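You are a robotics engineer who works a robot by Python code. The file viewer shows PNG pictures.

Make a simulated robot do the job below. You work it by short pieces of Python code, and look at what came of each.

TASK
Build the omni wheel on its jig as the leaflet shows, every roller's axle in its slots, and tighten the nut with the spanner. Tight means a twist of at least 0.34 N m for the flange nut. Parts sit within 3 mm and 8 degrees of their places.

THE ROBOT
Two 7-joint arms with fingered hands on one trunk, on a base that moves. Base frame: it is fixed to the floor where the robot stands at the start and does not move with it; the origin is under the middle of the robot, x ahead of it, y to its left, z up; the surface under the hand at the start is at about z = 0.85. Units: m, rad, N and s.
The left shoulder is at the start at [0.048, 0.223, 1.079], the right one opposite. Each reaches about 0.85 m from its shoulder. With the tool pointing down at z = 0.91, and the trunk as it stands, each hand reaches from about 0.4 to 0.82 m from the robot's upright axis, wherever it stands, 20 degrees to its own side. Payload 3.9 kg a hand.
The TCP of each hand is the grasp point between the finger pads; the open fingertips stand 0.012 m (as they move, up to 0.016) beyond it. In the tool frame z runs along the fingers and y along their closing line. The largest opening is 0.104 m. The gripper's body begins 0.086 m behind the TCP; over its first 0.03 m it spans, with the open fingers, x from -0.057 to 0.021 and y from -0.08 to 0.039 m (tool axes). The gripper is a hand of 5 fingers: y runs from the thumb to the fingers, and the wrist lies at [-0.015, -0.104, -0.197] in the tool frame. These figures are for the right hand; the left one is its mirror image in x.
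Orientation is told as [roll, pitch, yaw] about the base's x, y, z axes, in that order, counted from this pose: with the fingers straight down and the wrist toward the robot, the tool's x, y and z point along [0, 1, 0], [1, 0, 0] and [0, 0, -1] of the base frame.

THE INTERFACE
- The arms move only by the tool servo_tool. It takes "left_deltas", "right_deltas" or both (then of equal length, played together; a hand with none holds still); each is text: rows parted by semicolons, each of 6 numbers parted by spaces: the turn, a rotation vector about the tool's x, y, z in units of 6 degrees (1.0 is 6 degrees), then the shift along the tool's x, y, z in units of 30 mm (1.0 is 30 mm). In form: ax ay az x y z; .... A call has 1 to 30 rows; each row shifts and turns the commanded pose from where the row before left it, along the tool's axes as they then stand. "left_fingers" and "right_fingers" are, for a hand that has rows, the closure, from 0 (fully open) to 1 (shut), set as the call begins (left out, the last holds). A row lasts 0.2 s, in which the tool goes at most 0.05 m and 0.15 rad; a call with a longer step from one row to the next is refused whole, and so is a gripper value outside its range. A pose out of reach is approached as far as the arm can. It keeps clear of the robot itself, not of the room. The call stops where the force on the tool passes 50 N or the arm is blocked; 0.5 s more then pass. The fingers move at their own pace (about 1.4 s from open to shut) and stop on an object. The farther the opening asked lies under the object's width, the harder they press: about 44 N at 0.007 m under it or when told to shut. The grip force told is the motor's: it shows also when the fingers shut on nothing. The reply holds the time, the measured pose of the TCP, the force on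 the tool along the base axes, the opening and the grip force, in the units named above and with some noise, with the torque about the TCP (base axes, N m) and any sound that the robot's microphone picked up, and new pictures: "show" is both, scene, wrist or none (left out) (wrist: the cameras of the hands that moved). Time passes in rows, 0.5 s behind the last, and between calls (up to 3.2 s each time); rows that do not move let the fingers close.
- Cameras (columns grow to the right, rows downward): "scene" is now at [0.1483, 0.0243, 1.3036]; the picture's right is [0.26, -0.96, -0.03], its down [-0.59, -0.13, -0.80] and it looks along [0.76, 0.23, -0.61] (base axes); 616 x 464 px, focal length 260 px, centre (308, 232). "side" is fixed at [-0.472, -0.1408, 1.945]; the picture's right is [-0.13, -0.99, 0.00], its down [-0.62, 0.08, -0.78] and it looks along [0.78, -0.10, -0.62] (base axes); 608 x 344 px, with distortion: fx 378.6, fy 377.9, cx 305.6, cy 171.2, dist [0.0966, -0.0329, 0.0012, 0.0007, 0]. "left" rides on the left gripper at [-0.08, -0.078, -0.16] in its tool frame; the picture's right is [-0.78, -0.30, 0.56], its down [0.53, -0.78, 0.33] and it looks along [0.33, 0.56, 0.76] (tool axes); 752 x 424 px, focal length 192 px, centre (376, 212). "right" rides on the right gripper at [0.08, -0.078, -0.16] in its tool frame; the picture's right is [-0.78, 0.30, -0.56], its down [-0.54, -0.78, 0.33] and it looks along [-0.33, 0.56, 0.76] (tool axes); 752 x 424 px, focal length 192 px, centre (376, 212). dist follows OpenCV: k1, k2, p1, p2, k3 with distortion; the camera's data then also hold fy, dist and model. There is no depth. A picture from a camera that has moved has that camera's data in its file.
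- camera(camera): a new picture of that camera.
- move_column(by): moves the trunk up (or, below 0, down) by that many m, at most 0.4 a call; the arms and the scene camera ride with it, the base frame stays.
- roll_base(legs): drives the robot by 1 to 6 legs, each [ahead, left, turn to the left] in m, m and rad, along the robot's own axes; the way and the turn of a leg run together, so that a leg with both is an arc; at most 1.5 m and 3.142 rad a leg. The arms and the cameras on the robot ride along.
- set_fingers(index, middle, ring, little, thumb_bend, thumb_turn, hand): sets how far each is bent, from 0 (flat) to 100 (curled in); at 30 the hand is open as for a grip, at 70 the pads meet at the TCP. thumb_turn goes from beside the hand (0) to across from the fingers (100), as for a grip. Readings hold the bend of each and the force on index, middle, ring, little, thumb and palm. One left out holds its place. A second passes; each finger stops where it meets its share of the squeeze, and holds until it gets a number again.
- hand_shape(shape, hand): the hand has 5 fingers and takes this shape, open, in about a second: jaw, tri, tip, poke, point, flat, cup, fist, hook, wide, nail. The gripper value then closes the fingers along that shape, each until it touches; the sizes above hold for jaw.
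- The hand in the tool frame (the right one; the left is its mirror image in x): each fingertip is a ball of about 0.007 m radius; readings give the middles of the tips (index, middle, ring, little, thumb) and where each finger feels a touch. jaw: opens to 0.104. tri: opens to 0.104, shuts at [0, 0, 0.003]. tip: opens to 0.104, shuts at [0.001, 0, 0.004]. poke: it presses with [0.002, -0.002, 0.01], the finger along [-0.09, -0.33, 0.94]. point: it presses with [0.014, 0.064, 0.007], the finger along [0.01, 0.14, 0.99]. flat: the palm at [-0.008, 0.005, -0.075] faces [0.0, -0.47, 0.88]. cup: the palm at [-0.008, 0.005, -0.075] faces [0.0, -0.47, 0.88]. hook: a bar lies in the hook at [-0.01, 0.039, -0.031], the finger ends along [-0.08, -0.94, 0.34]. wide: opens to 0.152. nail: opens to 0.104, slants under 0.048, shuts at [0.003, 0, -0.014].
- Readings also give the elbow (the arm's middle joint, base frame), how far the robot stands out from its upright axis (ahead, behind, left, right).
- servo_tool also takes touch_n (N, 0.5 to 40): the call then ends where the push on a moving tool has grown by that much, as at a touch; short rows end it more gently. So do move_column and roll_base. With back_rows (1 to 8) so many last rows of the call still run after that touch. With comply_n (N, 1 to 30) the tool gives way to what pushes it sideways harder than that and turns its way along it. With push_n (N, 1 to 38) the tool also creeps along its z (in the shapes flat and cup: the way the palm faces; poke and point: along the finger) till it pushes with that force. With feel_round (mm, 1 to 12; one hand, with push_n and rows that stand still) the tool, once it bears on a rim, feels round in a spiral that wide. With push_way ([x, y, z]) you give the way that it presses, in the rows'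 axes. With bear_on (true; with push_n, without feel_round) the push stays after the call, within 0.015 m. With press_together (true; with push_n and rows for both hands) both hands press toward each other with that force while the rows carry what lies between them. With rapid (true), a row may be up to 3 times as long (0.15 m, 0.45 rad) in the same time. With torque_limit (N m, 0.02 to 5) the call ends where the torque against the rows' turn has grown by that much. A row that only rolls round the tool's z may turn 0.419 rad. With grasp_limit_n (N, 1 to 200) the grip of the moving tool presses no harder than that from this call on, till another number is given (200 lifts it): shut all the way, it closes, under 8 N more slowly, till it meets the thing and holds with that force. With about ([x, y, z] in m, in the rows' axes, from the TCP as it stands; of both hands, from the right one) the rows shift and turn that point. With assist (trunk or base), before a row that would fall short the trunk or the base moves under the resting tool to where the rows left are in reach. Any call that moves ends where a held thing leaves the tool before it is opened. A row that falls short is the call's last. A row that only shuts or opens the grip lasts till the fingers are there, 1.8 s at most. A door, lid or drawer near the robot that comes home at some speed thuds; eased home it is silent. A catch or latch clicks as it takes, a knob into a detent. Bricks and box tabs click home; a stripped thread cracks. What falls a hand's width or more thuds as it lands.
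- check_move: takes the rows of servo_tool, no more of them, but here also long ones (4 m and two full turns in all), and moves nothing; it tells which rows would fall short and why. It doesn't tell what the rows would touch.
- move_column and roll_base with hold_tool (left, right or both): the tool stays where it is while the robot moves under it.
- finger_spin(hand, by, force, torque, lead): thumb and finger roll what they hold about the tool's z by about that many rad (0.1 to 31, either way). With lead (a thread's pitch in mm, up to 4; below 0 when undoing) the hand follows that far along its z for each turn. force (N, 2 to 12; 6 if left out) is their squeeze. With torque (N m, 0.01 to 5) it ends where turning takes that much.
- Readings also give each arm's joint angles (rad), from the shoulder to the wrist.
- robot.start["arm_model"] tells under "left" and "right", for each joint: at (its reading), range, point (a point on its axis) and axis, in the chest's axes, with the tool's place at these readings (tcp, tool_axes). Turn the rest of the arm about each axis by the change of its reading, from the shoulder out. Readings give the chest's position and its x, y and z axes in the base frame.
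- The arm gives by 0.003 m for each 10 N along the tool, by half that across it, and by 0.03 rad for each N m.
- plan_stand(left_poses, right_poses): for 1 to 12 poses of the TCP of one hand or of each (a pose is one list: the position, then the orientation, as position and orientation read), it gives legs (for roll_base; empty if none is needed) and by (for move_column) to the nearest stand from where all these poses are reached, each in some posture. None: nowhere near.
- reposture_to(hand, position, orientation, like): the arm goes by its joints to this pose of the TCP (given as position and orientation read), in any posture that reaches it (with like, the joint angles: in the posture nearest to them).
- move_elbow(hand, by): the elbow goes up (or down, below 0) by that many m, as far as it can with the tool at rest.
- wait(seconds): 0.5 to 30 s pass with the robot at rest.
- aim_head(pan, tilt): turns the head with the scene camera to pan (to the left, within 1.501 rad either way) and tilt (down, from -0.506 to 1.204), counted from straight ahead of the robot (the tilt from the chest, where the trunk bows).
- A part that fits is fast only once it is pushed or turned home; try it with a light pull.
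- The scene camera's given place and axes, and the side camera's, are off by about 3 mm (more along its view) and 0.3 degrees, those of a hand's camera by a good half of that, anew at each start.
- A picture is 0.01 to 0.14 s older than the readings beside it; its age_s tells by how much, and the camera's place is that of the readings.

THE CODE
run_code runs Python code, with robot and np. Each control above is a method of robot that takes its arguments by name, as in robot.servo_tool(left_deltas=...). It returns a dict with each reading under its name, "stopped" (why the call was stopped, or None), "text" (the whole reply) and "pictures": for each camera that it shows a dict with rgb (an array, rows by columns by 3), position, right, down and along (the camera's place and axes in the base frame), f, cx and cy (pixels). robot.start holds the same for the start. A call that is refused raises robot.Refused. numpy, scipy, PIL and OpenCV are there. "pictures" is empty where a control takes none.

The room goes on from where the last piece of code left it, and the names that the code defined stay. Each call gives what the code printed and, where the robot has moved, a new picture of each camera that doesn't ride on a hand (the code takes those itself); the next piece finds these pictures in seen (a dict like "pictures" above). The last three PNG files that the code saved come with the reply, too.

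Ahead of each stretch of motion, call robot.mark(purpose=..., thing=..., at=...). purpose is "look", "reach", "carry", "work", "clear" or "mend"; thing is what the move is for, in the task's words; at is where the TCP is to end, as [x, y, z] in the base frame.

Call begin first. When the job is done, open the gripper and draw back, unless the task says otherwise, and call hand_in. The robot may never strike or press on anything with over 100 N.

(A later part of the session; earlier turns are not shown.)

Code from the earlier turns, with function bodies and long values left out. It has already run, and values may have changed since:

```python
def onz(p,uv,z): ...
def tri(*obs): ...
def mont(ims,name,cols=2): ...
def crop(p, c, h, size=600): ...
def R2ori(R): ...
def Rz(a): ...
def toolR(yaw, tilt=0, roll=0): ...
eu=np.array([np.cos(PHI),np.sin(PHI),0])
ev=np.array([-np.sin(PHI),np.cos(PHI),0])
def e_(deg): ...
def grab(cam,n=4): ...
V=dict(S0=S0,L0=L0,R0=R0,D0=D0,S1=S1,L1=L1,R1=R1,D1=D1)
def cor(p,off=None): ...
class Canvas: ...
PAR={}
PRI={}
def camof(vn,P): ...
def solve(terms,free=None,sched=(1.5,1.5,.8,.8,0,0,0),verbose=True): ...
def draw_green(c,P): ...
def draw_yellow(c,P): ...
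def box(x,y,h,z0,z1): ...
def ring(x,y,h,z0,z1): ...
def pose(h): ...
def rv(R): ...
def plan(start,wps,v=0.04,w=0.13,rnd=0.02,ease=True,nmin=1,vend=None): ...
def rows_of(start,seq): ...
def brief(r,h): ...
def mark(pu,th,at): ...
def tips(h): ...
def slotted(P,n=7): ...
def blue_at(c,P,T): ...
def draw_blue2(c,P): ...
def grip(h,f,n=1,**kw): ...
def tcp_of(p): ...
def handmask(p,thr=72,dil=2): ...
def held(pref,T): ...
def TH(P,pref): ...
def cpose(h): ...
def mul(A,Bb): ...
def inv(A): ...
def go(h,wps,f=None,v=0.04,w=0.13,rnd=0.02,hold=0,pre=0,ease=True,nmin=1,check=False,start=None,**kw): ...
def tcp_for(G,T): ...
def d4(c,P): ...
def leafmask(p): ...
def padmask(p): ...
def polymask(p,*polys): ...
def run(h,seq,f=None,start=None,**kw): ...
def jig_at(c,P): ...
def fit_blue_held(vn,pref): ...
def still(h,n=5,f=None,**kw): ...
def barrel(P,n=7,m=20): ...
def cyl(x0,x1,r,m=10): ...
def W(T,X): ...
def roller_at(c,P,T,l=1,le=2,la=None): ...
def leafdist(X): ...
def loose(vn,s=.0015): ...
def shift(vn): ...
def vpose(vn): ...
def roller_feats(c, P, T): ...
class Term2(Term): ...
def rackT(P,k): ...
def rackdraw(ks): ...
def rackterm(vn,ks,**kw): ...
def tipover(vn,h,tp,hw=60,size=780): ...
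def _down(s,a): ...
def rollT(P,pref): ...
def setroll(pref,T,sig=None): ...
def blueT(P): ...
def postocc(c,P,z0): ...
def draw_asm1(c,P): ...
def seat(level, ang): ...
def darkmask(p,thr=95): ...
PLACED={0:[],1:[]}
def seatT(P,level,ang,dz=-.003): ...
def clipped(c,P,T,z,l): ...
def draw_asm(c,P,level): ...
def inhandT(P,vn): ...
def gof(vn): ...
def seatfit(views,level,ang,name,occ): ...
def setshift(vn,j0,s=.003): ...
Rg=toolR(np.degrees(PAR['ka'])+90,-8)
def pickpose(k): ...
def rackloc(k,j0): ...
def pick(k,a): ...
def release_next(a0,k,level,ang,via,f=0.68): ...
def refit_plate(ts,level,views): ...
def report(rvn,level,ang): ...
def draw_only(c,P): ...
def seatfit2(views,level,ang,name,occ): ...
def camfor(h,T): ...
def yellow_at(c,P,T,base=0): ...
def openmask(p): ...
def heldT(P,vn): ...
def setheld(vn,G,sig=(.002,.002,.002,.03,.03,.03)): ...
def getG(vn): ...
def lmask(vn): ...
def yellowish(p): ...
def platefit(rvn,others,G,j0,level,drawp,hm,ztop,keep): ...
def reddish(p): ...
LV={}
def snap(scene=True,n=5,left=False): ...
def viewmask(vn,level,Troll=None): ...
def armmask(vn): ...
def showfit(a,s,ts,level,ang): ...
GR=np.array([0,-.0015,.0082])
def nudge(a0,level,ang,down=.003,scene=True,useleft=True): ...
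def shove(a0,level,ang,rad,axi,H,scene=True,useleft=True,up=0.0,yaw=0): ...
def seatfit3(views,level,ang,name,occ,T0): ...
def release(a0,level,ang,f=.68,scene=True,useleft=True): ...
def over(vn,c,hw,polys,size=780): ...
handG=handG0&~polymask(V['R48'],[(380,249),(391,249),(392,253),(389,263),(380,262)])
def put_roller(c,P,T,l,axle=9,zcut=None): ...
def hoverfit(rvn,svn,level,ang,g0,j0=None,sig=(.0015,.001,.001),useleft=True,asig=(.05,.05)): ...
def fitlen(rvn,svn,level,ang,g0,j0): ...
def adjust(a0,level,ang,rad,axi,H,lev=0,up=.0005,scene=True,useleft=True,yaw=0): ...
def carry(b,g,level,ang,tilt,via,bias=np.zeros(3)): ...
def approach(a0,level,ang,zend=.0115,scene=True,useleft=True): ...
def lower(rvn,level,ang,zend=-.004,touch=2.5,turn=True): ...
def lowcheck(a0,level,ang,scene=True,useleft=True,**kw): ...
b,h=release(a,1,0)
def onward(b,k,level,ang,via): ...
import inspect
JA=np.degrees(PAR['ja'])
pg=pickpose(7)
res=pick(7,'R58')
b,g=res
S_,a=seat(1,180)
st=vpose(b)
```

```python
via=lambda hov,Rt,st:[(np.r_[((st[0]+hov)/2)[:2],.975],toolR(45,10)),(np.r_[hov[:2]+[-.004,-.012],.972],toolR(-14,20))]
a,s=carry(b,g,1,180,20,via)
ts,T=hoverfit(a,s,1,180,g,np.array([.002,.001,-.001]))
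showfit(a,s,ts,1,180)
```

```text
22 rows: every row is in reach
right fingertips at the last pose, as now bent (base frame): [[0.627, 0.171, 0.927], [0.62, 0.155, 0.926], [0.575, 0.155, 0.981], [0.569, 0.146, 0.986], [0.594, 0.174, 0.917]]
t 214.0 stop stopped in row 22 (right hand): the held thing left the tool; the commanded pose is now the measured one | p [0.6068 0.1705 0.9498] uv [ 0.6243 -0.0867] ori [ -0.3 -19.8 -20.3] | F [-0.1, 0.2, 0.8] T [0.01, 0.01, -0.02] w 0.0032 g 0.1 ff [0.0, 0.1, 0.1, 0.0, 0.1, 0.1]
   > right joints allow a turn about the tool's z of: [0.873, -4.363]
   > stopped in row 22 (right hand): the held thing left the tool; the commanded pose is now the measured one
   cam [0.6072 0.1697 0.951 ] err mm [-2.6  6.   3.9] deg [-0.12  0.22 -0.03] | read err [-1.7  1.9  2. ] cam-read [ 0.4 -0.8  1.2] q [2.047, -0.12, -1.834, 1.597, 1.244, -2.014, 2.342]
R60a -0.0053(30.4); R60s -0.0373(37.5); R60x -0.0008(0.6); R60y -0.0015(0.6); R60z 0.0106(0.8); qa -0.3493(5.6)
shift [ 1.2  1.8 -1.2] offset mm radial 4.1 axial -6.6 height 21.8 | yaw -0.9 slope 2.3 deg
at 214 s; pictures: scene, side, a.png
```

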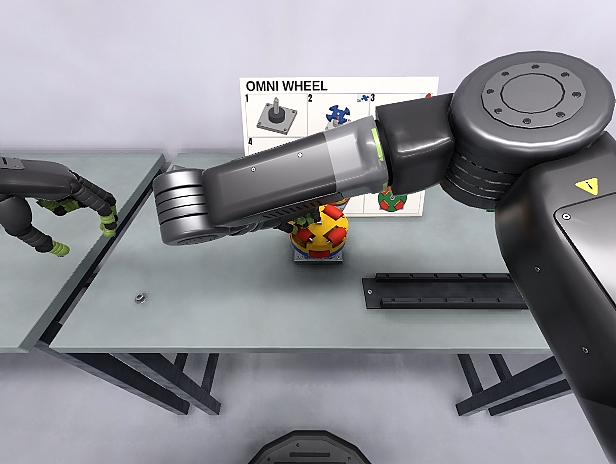

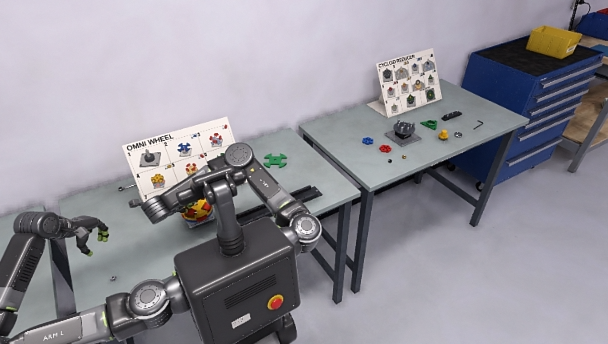

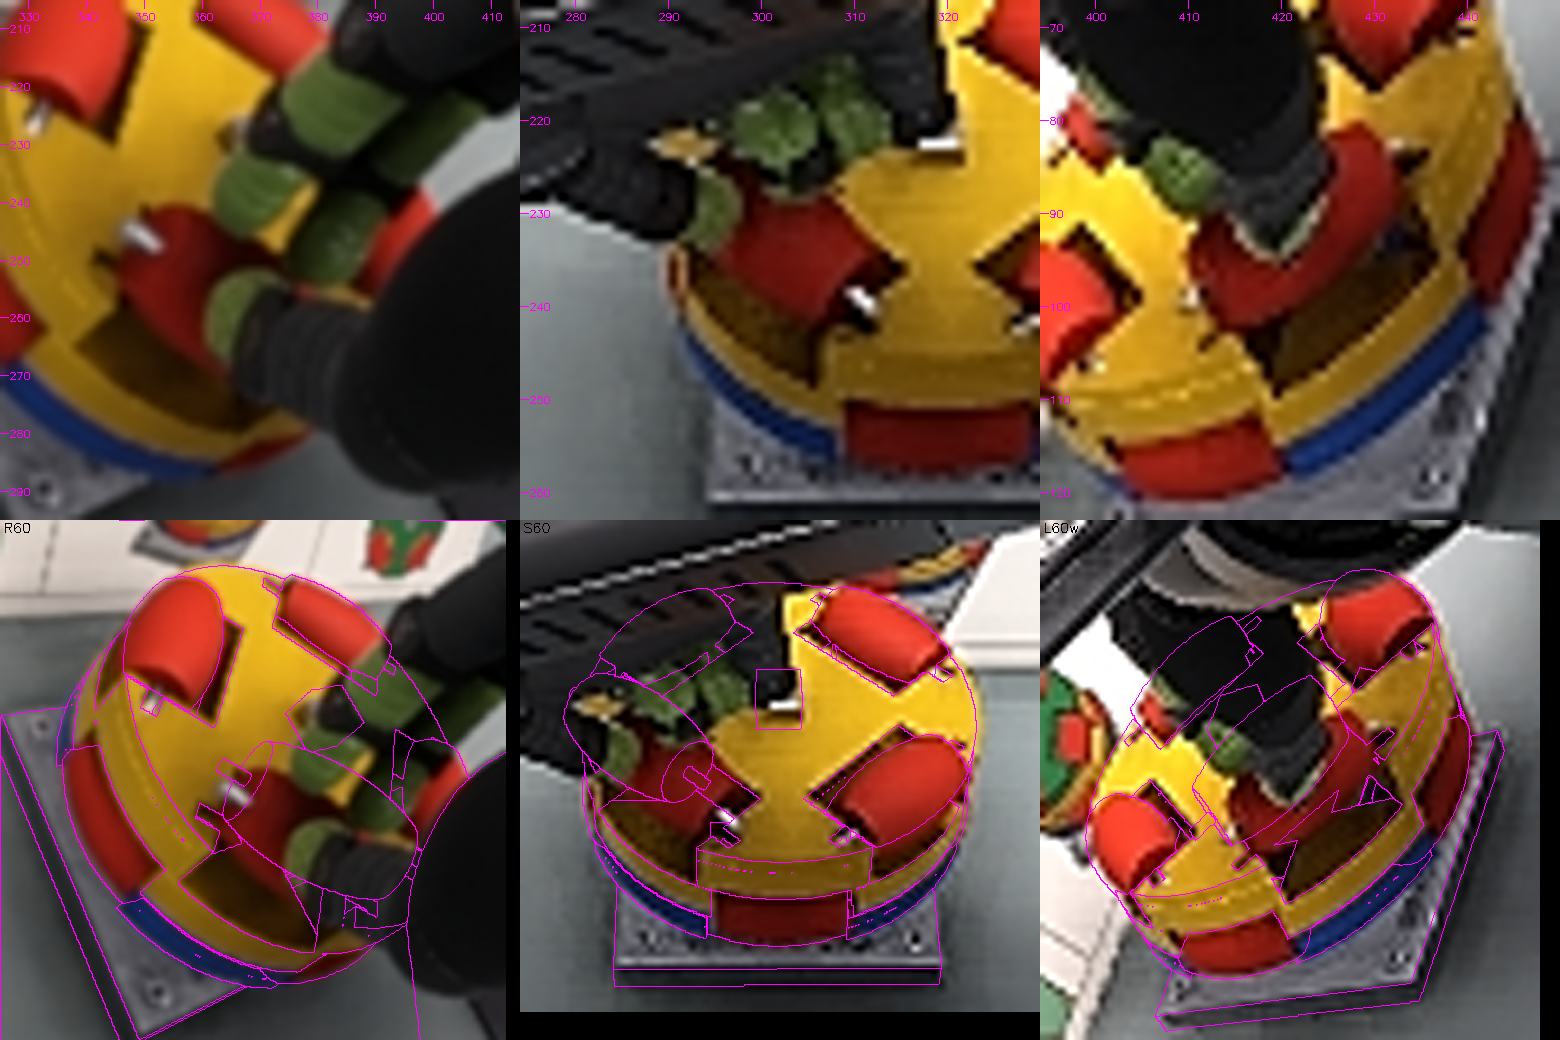

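```python
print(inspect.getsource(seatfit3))
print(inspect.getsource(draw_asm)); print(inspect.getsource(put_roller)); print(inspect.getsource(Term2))
PAR['qa']=-0.357
b,s=snap(n=8)
S_=seat(1,180)[0]
mont([crop(V[b],(366,250),30,620),crop(V[s],S_,18,620),crop(cor(V[LV[b]]),S_,18,620)],'a.png',3)
print(tips('right'))
```

```text
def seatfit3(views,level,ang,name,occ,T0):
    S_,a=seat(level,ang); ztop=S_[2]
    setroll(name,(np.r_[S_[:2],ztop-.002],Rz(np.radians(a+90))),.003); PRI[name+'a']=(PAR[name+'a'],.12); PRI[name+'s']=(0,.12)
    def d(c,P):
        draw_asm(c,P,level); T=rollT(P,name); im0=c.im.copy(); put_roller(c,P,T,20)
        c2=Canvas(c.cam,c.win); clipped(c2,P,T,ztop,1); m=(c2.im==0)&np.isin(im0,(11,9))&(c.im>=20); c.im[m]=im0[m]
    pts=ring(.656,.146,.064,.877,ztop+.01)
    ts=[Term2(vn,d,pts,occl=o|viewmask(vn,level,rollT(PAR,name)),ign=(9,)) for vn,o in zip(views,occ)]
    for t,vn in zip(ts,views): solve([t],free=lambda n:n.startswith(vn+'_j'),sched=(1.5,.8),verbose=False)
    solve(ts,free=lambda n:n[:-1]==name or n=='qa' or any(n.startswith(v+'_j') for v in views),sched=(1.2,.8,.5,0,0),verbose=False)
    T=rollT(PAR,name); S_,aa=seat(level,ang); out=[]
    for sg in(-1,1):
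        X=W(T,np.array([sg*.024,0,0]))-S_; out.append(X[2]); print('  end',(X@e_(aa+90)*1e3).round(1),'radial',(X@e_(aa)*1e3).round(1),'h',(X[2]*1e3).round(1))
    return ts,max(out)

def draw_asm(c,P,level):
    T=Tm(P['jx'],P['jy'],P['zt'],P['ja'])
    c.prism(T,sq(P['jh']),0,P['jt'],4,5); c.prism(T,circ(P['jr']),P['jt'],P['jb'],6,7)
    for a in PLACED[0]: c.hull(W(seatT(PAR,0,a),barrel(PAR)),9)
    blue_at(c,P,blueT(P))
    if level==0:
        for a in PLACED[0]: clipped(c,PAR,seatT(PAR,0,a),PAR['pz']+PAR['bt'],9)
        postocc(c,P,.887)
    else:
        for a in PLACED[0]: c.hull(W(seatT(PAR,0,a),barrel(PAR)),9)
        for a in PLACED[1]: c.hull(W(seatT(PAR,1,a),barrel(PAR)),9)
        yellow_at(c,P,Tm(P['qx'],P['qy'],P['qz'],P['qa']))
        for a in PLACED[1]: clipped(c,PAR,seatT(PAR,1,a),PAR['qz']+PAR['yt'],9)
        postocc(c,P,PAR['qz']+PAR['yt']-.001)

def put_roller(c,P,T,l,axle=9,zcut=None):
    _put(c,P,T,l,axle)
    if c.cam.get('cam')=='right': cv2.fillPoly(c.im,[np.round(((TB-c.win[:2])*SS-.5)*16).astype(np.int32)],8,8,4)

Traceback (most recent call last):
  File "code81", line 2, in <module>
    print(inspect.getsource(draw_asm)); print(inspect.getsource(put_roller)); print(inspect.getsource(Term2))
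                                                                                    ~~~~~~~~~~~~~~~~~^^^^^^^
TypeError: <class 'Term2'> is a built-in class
at 214 s; pictures: none, as the robot has not moved
```

```python
PAR['qa']=-0.357
b,s=snap(n=8)
S_=seat(1,180)[0]
setshift(b,shift('R60')); setshift(s,np.zeros(3)); setshift(LV[b],shift('Ly'))
vs=[b,s,LV[b]]
ts,h=seatfit3(vs,1,180,'s1_180_',[handG|padmask(V[b])]+[armmask(v) for v in vs[1:]],None)
mont([crop(V[b],(366,250),30,620),crop(V[s],S_,18,620),crop(cor(V[LV[b]]),S_,18,620)]+[t.show(620) for t in ts],'a.png',3)
print(tips('right'), PAR['qa'])
```

```text
end -24.0 radial -2.0 h 0.2
  end 24.0 radial 0.0 h 1.1
[[ 0.0089  0.0074  0.0034]
 [-0.0094  0.0059  0.004 ]
 [-0.0255 -0.0064 -0.0552]
 [-0.0368 -0.0083 -0.062 ]
 [ 0.0002 -0.012   0.0032]] -0.35268283135878964
at 214 s; pictures: a.png
```

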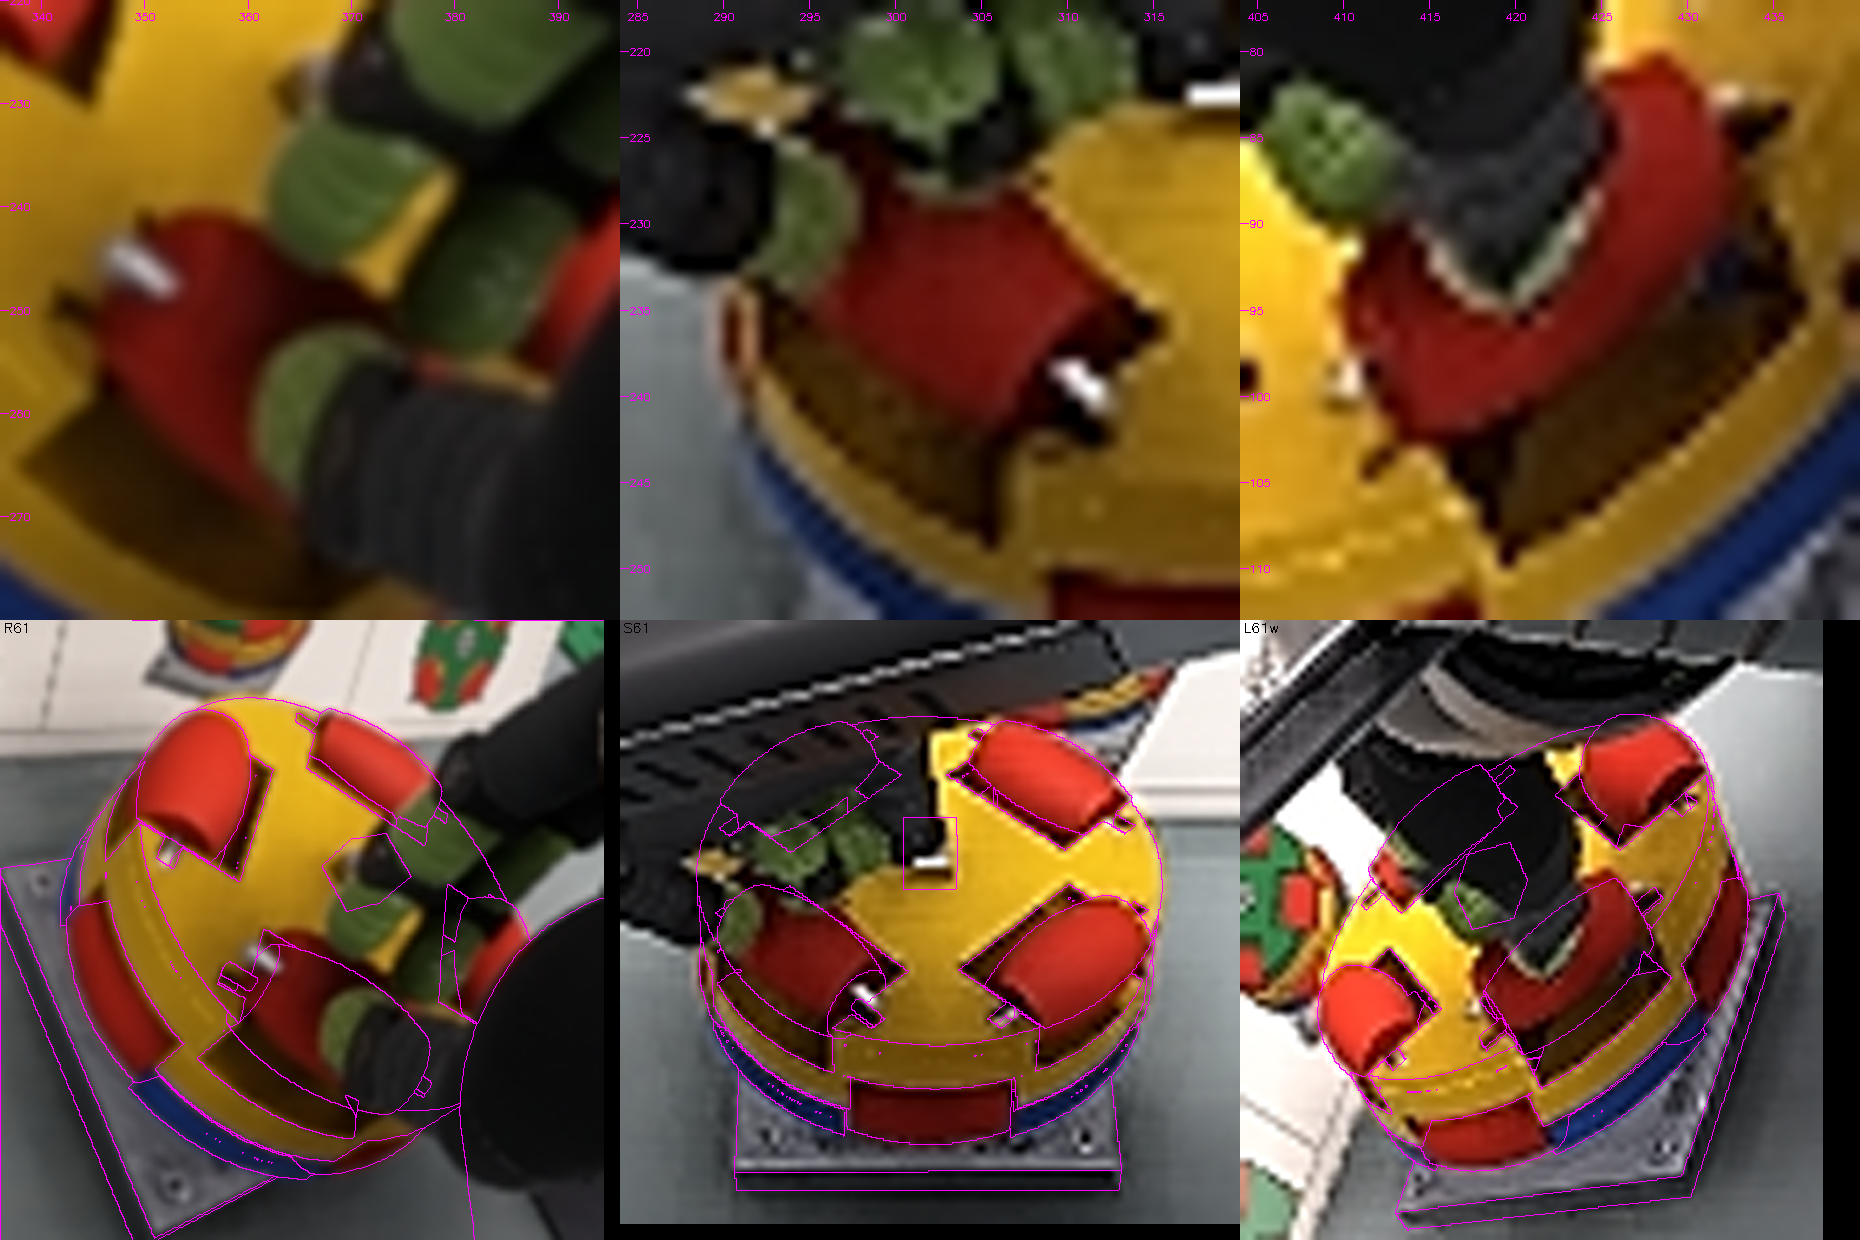

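```python
def seatfit4(views,level,ang,name,occ,rad,h0,yaw0=0):
    S_,a=seat(level,ang); ztop=S_[2]
    setroll(name,(np.r_[(S_+rad*e_(a))[:2],ztop+h0],Rz(np.radians(a+90+yaw0))),.003); PRI[name+'a']=(PAR[name+'a'],.12); PRI[name+'s']=(0,.05)
    def d(c,P):
        draw_asm(c,P,level); T=rollT(P,name); im0=c.im.copy(); put_roller(c,P,T,20)
        c2=Canvas(c.cam,c.win); clipped(c2,P,T,ztop,1); m=(c2.im==0)&np.isin(im0,(11,9))&(c.im>=20); c.im[m]=im0[m]
    pts=ring(.656,.146,.064,.877,ztop+.01)
    ts=[Term2(vn,d,pts,occl=o|viewmask(vn,level,rollT(PAR,name)),ign=(9,)) for vn,o in zip(views,occ)]
    solve(ts,free=lambda n:n[:-1]==name or n=='qa' or any(n.startswith(v+'_j') for v in views),sched=(1.2,.8,.5,0,0),verbose=False)
    T=rollT(PAR,name); S_,aa=seat(level,ang); out=[]
    for sg in(-1,1):
        X=W(T,np.array([sg*.024,0,0]))-S_; out.append(X[2]); print('  end',(X@e_(aa+90)*1e3).round(1),'radial',(X@e_(aa)*1e3).round(1),'h',(X[2]*1e3).round(1))
    return ts,max(out)
ts,h=seatfit4(vs,1,180,'s1_180_',[handG|padmask(V[b])]+[armmask(v) for v in vs[1:]],-.004,.0015,3)
mont([t.show(620) for t in ts],'a.png',3)
for v in vs: print(v,(shift(v)*1e3).round(1))
S_,aa=seat(1,180)
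for nm,px,vn in [('-end R',(347.5,245.5),b),('+end S',(311.8,240.4),s),('-end L',(410.3,99),LV[b]),('+end L',(432.5,82.6),LV[b])]:
    X=onz(camof(vn,PAR),px,S_[2]+.0015)-S_; print(nm,(X@e_(aa+90)*1e3).round(1),(X@e_(aa)*1e3).round(1))
print(vpose(b)[0], GR)
for vn in sorted([k[:-1] for k in PAR if k.startswith('R') and k.endswith('z') and '_' not in k]): print(vn,(np.array(gof(vn))*1e3).round(1),end='; ')
```

```text
end -25.0 radial -3.4 h 3.3
  end 23.0 radial -3.8 h 2.1
R61 [ 0.5  2.3 -0.7]
S61 [ 0.1 -0.1  0.4]
L61w [-0.2  2.2  0.1]
-end R -22.1 -7.5
+end S 23.4 -2.7
-end L -22.8 -13.6
+end L 24.9 -6.1
[0.60768138 0.17197817 0.95033974] [ 0.     -0.0015  0.0082]
R12 [ 0.7 -3.2  5.3]; R13 [ 1.  -2.9  5.2]; R17 [ 0.9 -1.3  8.4]; R18 [ 0.8 -1.1  8.4]; R22 [ 0.8 -2.6  9.3]; R23 [ 0.3 -2.5  9.1]; R24 [ 0.5 -2.3  9.1]; R28 [ 1.6 -1.  10.3]; R29 [ 1.7 -0.8 10.3]; R30 [ 1.8 -0.5 10.2]; R34 [ 0.  -0.4 29.5]; R35 [-0.3 -0.3 29.8]; R36 [ 1.  -0.5 28.7]; R37 [-0.6 -0.3 29.7]; R40 [-0.2 -1.2  7.5]; R41 [ 0.1 -1.5  7.3]; R42 [-0.2 -1.5  7.3]; R46 [-1.1 -2.   9.3]; R47 [-1.4 -2.1  9.4]; R48 [-0.8 -2.   9.5]; R49 [-0.6 -2.   9.6]; R53 [ 2.1 -1.1  7.2]; R54 [ 2.  -1.2  7.4]; R55 [ 2.3 -1.3  7.8]; R56 [ 2.1 -1.3  7.8]; R60 [-0.8 -1.5 10.6];
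at 214 s; pictures: a.png
```

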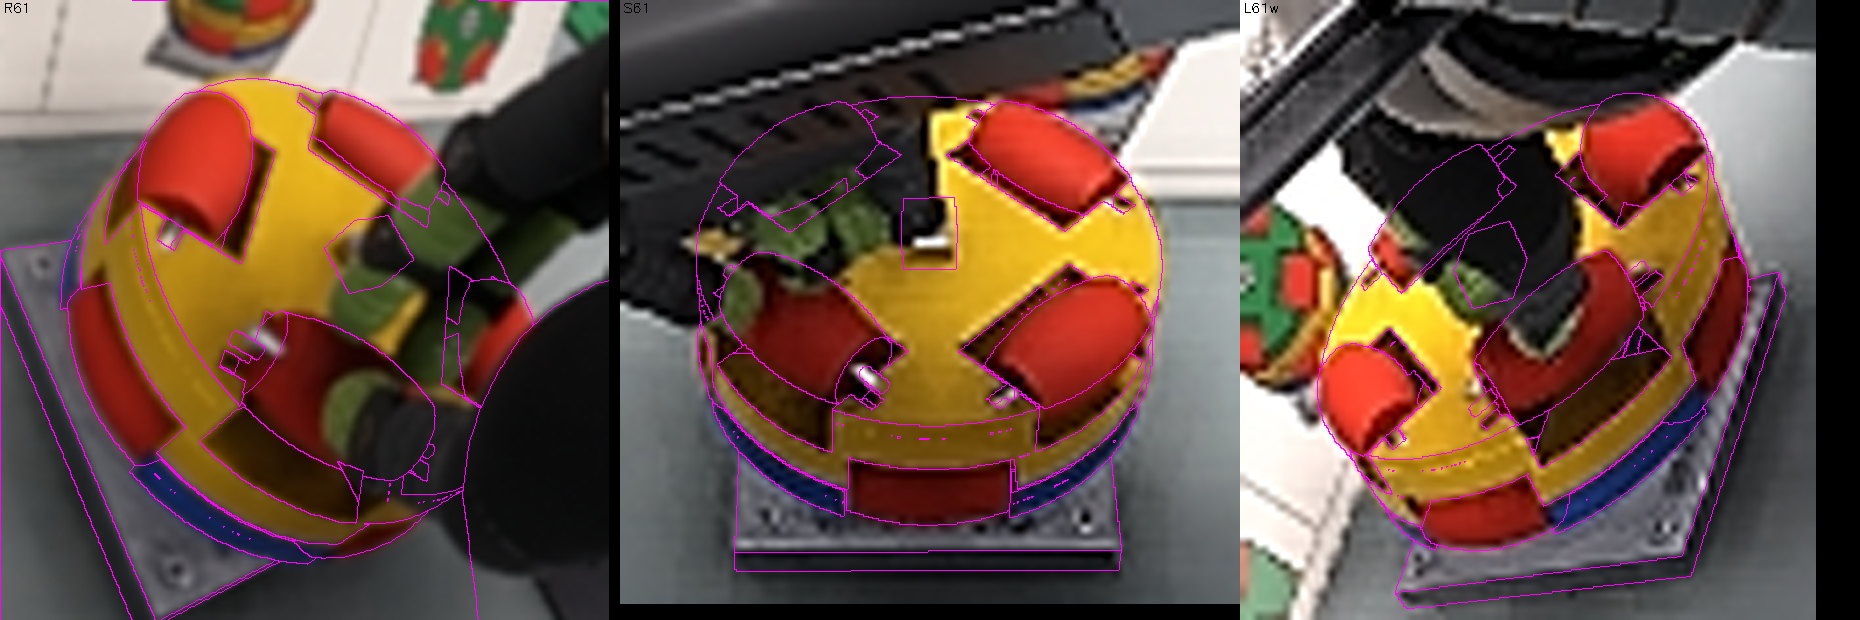

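```python
cb,cs,cl=[camof(v,PAR) for v in vs]
for nm,obs in [('-end',[(cb,(346.8,245.0)),(cl,(410.0,99.2))]),('+end',[(cs,(312.2,240.8)),(cl,(432.8,82.6))])]:
    X,res=tri(*obs); X=X-S_; print(nm,(X@e_(aa+90)*1e3).round(1),(X@e_(aa)*1e3).round(1),(X[2]*1e3).round(1),res)
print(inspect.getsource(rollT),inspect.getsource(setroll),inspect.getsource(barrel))
name='s1_180_'
def rfit(views,level,ang,name,occ,rad,axi,h0,slope):
    S_,a=seat(level,ang); ztop=S_[2]
    setroll(name,(np.r_[(S_+rad*e_(a)+axi*e_(a+90))[:2],ztop+h0],Rz(np.radians(a+90))),.003); PRI[name+'a']=(PAR[name+'a'],.12); PAR[name+'s']=slope; PRI[name+'s']=(slope,.12)
    def d(c,P):
        draw_asm(c,P,level); T=rollT(P,name); im0=c.im.copy(); put_roller(c,P,T,20)
        c2=Canvas(c.cam,c.win); clipped(c2,P,T,ztop,1); m=(c2.im==0)&np.isin(im0,(11,9))&(c.im>=20); c.im[m]=im0[m]
    pts=ring(.656,.146,.064,.877,ztop+.015)
    ts=[Term2(vn,d,pts,occl=o|viewmask(vn,level,rollT(PAR,name)),ign=(9,)) for vn,o in zip(views,occ)]
    solve(ts,free=lambda n:n[:-1]==name or n=='qa' or any(n.startswith(v+'_j') for v in views),sched=(1.2,.8,.5,0,0),verbose=False)
    T=rollT(PAR,name); S_,aa=seat(level,ang); out=[]
    for sg in(-1,1):
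        X=W(T,np.array([sg*.024,0,0]))-S_; out.append(X[2]); print('  end',(X@e_(aa+90)*1e3).round(1),'radial',(X@e_(aa)*1e3).round(1),'h',(X[2]*1e3).round(1))
    return ts,max(out)
occ=[handG|padmask(V[b])]+[armmask(v) for v in vs[1:]]
for sl in (.12,-.12):
    ts,h=rfit(vs,1,180,name,occ,-.003,-.001,.005,sl); print(PAR[name+'s'])
    if sl>0: ims=[t.show(620) for t in ts]
mont(ims+[t.show(620) for t in ts],'a.png',3)
```

```text
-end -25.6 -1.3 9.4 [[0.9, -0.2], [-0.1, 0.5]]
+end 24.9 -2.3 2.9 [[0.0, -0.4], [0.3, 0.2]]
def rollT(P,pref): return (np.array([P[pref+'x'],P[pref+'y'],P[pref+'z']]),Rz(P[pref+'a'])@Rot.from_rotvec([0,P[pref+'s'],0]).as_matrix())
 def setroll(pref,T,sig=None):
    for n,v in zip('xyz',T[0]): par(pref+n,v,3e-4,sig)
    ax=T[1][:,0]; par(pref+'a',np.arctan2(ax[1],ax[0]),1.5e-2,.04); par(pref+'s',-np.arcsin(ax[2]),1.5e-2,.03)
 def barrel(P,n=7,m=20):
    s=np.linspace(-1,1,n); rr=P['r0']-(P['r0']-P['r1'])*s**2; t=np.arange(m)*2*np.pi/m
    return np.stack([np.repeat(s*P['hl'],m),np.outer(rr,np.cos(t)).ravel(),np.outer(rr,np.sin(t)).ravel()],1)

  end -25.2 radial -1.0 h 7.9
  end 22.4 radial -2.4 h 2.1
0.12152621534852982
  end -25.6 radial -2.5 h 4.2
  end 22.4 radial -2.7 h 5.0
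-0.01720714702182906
at 214 s; pictures: a.png
```

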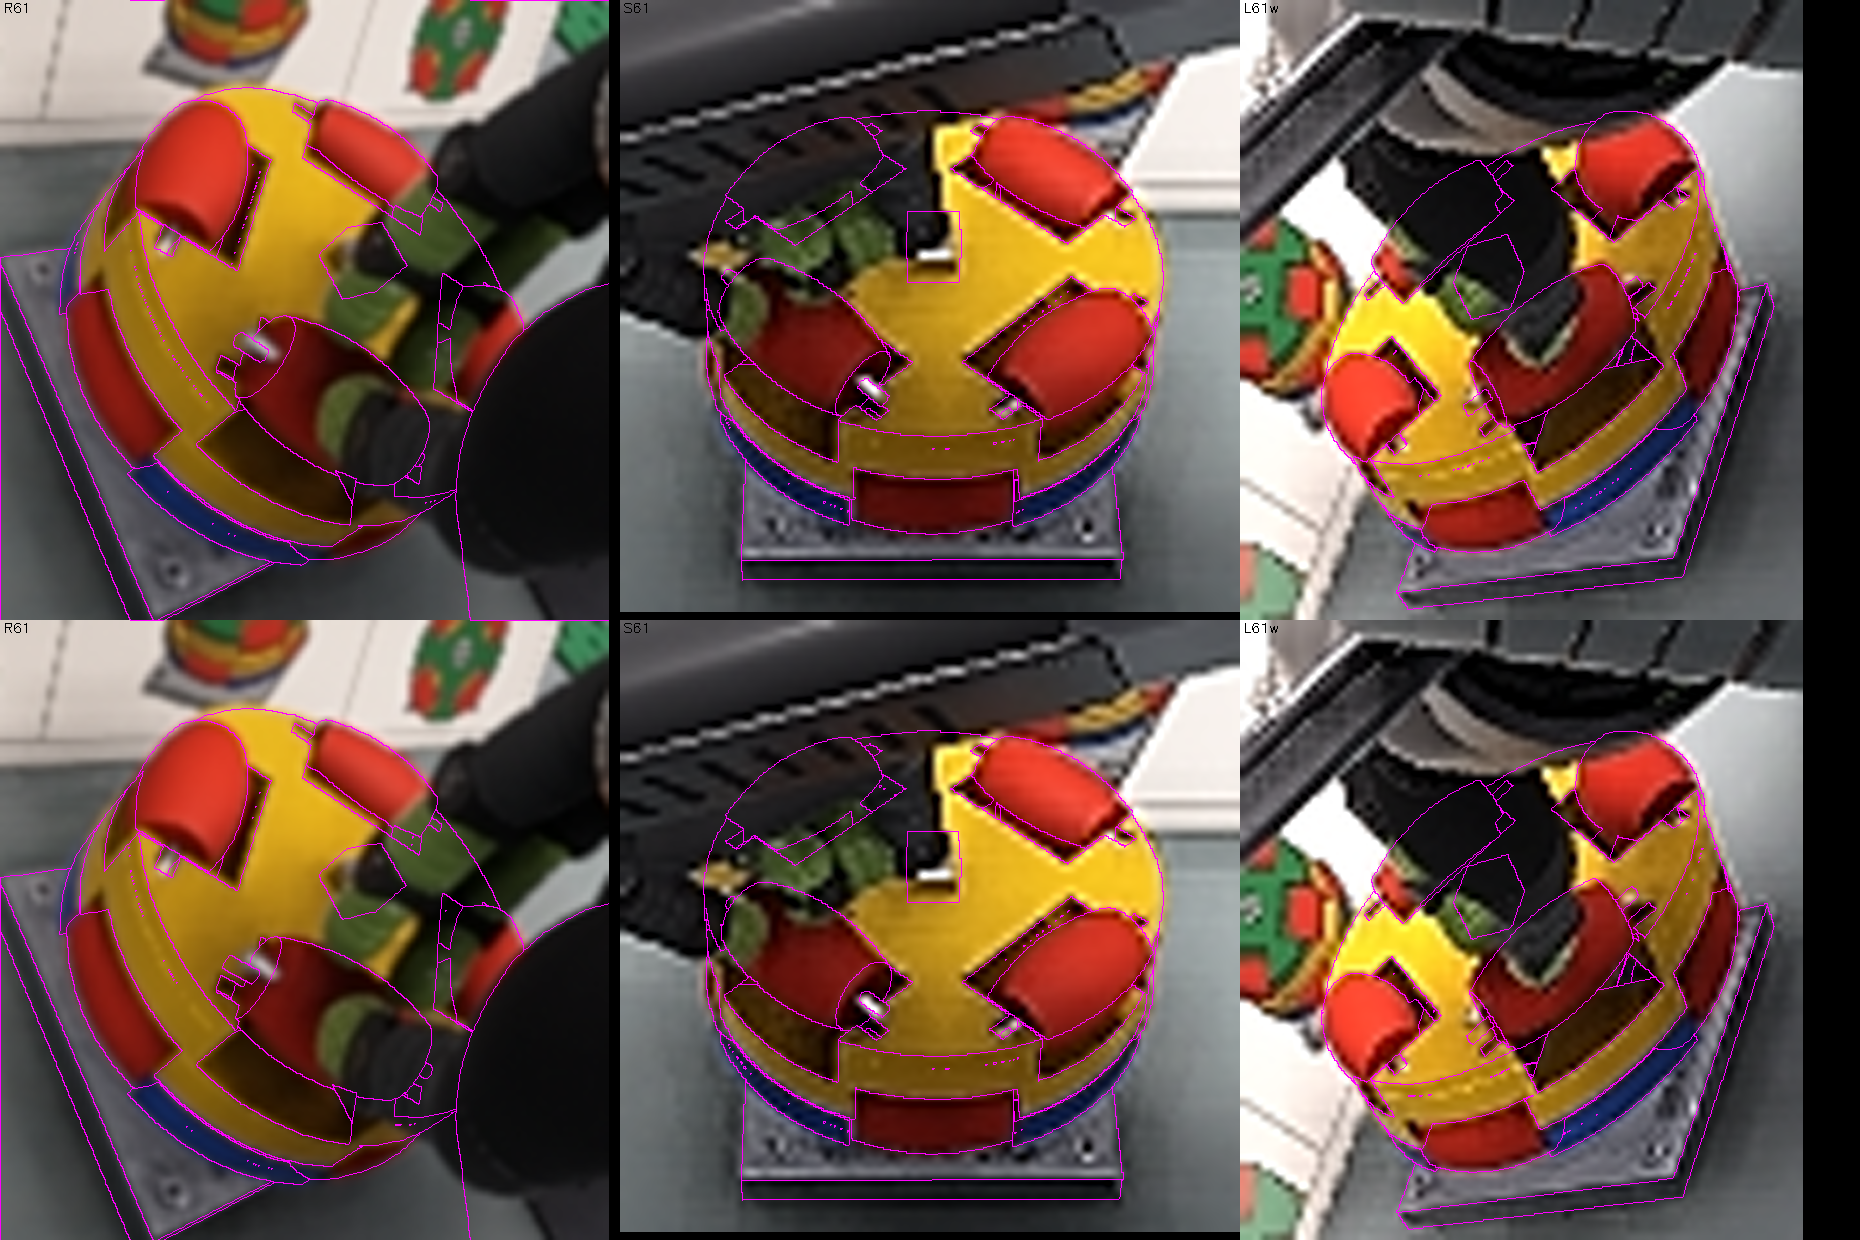

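```python
ts,h=rfit(vs,1,180,name,occ,-.0017,-.0014,.005,.125)
Tr=rollT(PAR,name); S_,aa=seat(1,180)
g=np.array([0,-.0015,.0066]); Rt=toolR(aa+180,20,6); pg=Tr[0]-Rt@g; st=vpose(b)
print(pg,(pg-st[0])*1e3)
seq=[(st[0]+(pg-st[0])*[.3,.3,0],st[1]),(np.r_[pg[:2],st[0][2]]+[-.002,.001,0],toolR(aa+180,20,3)),(np.r_[pg[:2],st[0][2]-.002]+[-.002,.001,0],Rt)]
seq+=[(pg+(seq[-1][0]-pg)*x,Rt) for x in(.75,.5,.28,.1,0)]
print(robot.check_move(right_deltas=rows_of(st,seq))['text'])
mark('mend','roller',pg)
run('right',seq,f=.65,start=st,touch_n=3)
b2,s2=snap(); setshift(b2,shift(b)); setshift(s2,shift(s)); setshift(LV[b2],shift(LV[b]))
vs=[b2,s2,LV[b2]]; occ=[handG|padmask(V[b2])]+[armmask(v) for v in vs[1:]]
ts,h=rfit(vs,1,180,name,occ,-.0017,-.0014,.005,.125)
T=vpose(b2); print('roller in tool',(T[1].T@(rollT(PAR,name)[0]-T[0])*1e3).round(1),shift(b2))
showfit(b2,s2,ts,1,180)
```

```text
end -25.3 radial -0.7 h 7.9
  end 22.3 radial -2.5 h 2.0
[0.61271061 0.16295397 0.92919215] [  5.37618754  -9.32032257 -21.6883611 ]
every row is in reach
right fingertips at the last pose, as now bent (base frame): [[0.625, 0.165, 0.928], [0.617, 0.149, 0.925], [0.58, 0.139, 0.975], [0.573, 0.128, 0.98], [0.604, 0.163, 0.921]]
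t 216.7 stop None | p [0.6126 0.1596 0.9289] uv [ 0.6253 -0.099 ] ori [  5.8 -20.  -19.6] | F [0.5, 0.4, 0.2] T [0.01, -0.01, 0.02] w 0.0358 g 0.0 ff [0.0, 0.0, 0.0, 0.0, 0.0, 0.0]
   > right joints allow a turn about the tool's z of: [0.698, -5.061]
   cam [0.6123 0.1592 0.9289] err mm [-0.4 -3.7 -0.3] deg [-0.16  0.03  0.36] | cam-read [-0.3 -0.4 -0. ] chest [0.1815, -0.0448, 1.0825]
  end -25.6 radial 0.6 h 9.4
  end 21.6 radial -2.3 h 1.7
roller in tool [ 1.9 -2.2  5.3] [ 0.00027299  0.00218027 -0.00024   ]
at 217 s; pictures: scene, side, a.png
```

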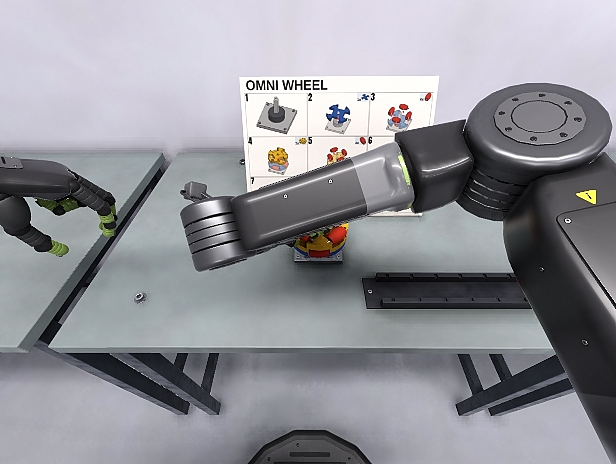

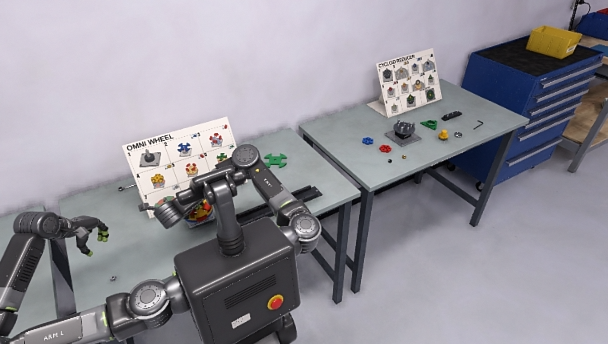

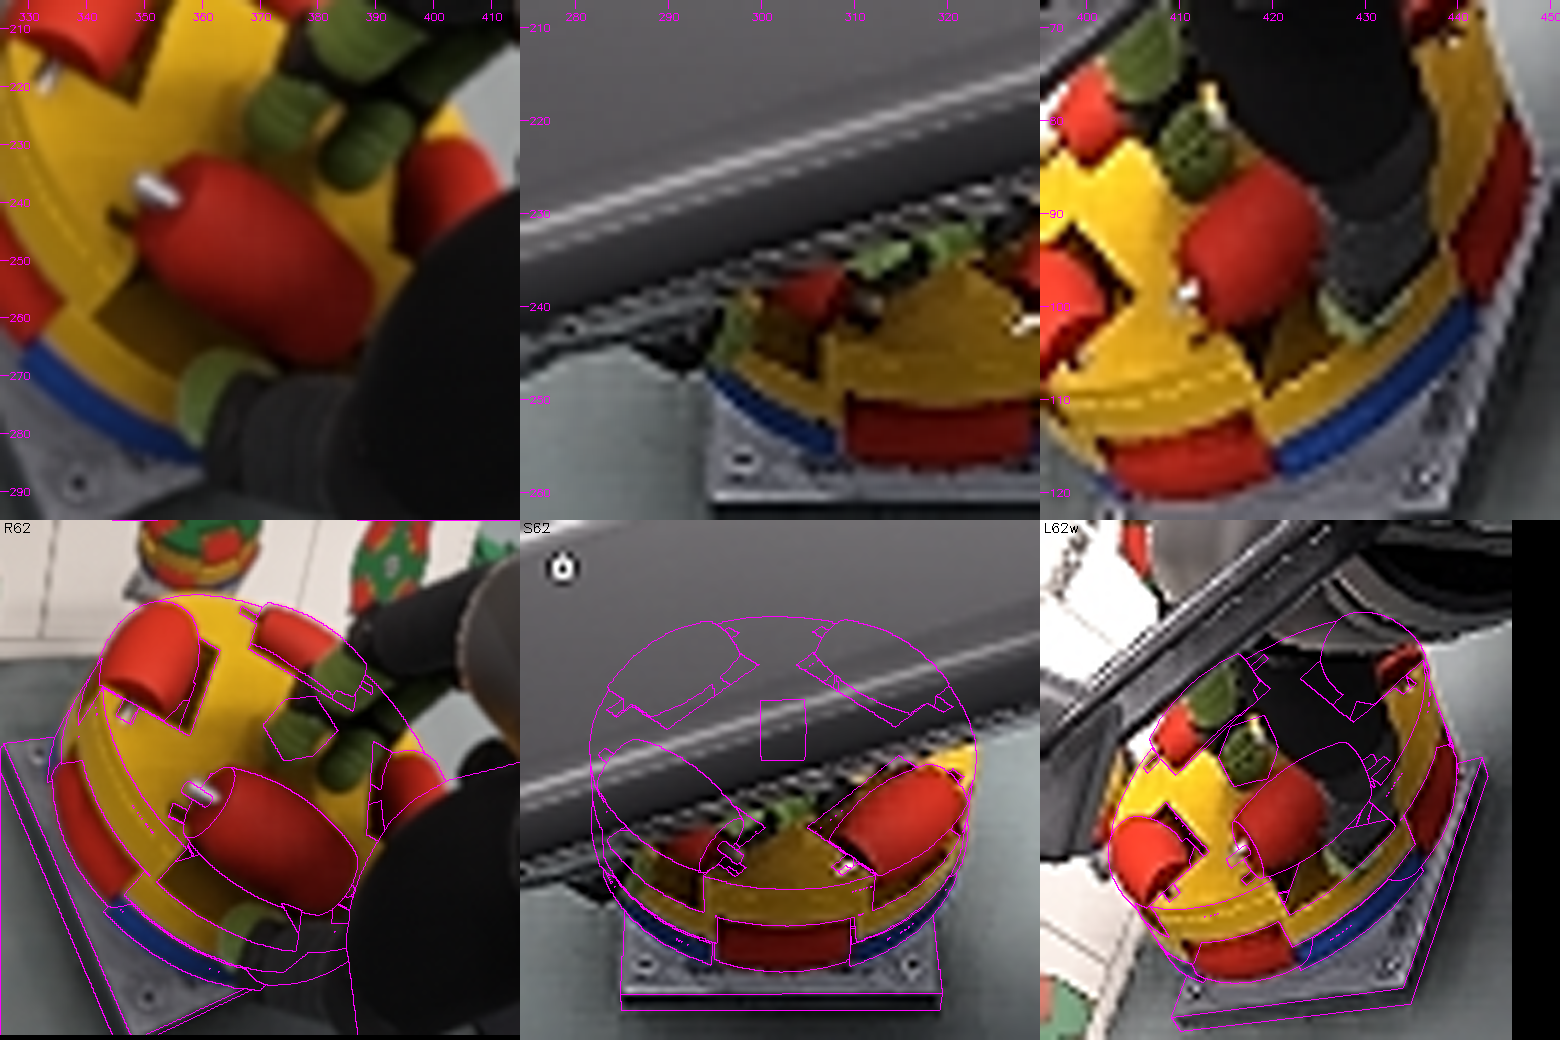

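```python
grip('right',1.0,grasp_limit_n=9)
a,s=snap()
ts,T=hoverfit(a,None,1,180,np.array([.0019,-.002,.0053]),shift(b2),sig=(.001,.001,.001),asig=(.07,.08))
showfit(a,s,ts,1,180)
```

```text
t 218.1 stop None | p [0.6127 0.1597 0.9288] uv [ 0.6254 -0.099 ] ori [  5.8 -20.  -19.7] | F [-0.2, 0.2, 0.3] T [-0.03, 0.05, 0.04] w 0.0205 g 9.0 ff [3.8, 2.6, 0.0, 0.0, 6.5, 0.0]
   > left_mean force: [-0.07, -0.04, 0.08]
   > right_mean force: [0.04, -0.07, 0.22]
   > right_touch: [[0.009, 0.0109, 0.0044], [-0.008, 0.0114, 0.0026], -, -, [0.0005, -0.0132, 0.0034]]
   > right joints allow a turn about the tool's z of: [0.698, -5.061]
   tips [[0.0094, 0.016, 0.0038], [-0.0077, 0.016, 0.0049], [0.0006, -0.0195, 0.0036]]
R63a -0.0497(29.6); R63s 0.0556(26.6); R63x 0.0021(0.4); R63y -0.0018(0.5); R63z 0.0052(0.7); qa -0.3449(4.4)
shift [ 0.5  1.7 -0.5] offset mm radial -1.5 axial -2.0 height 5.5 | yaw 5.7 slope -7.5 deg
at 218 s; pictures: scene, side, a.png
```

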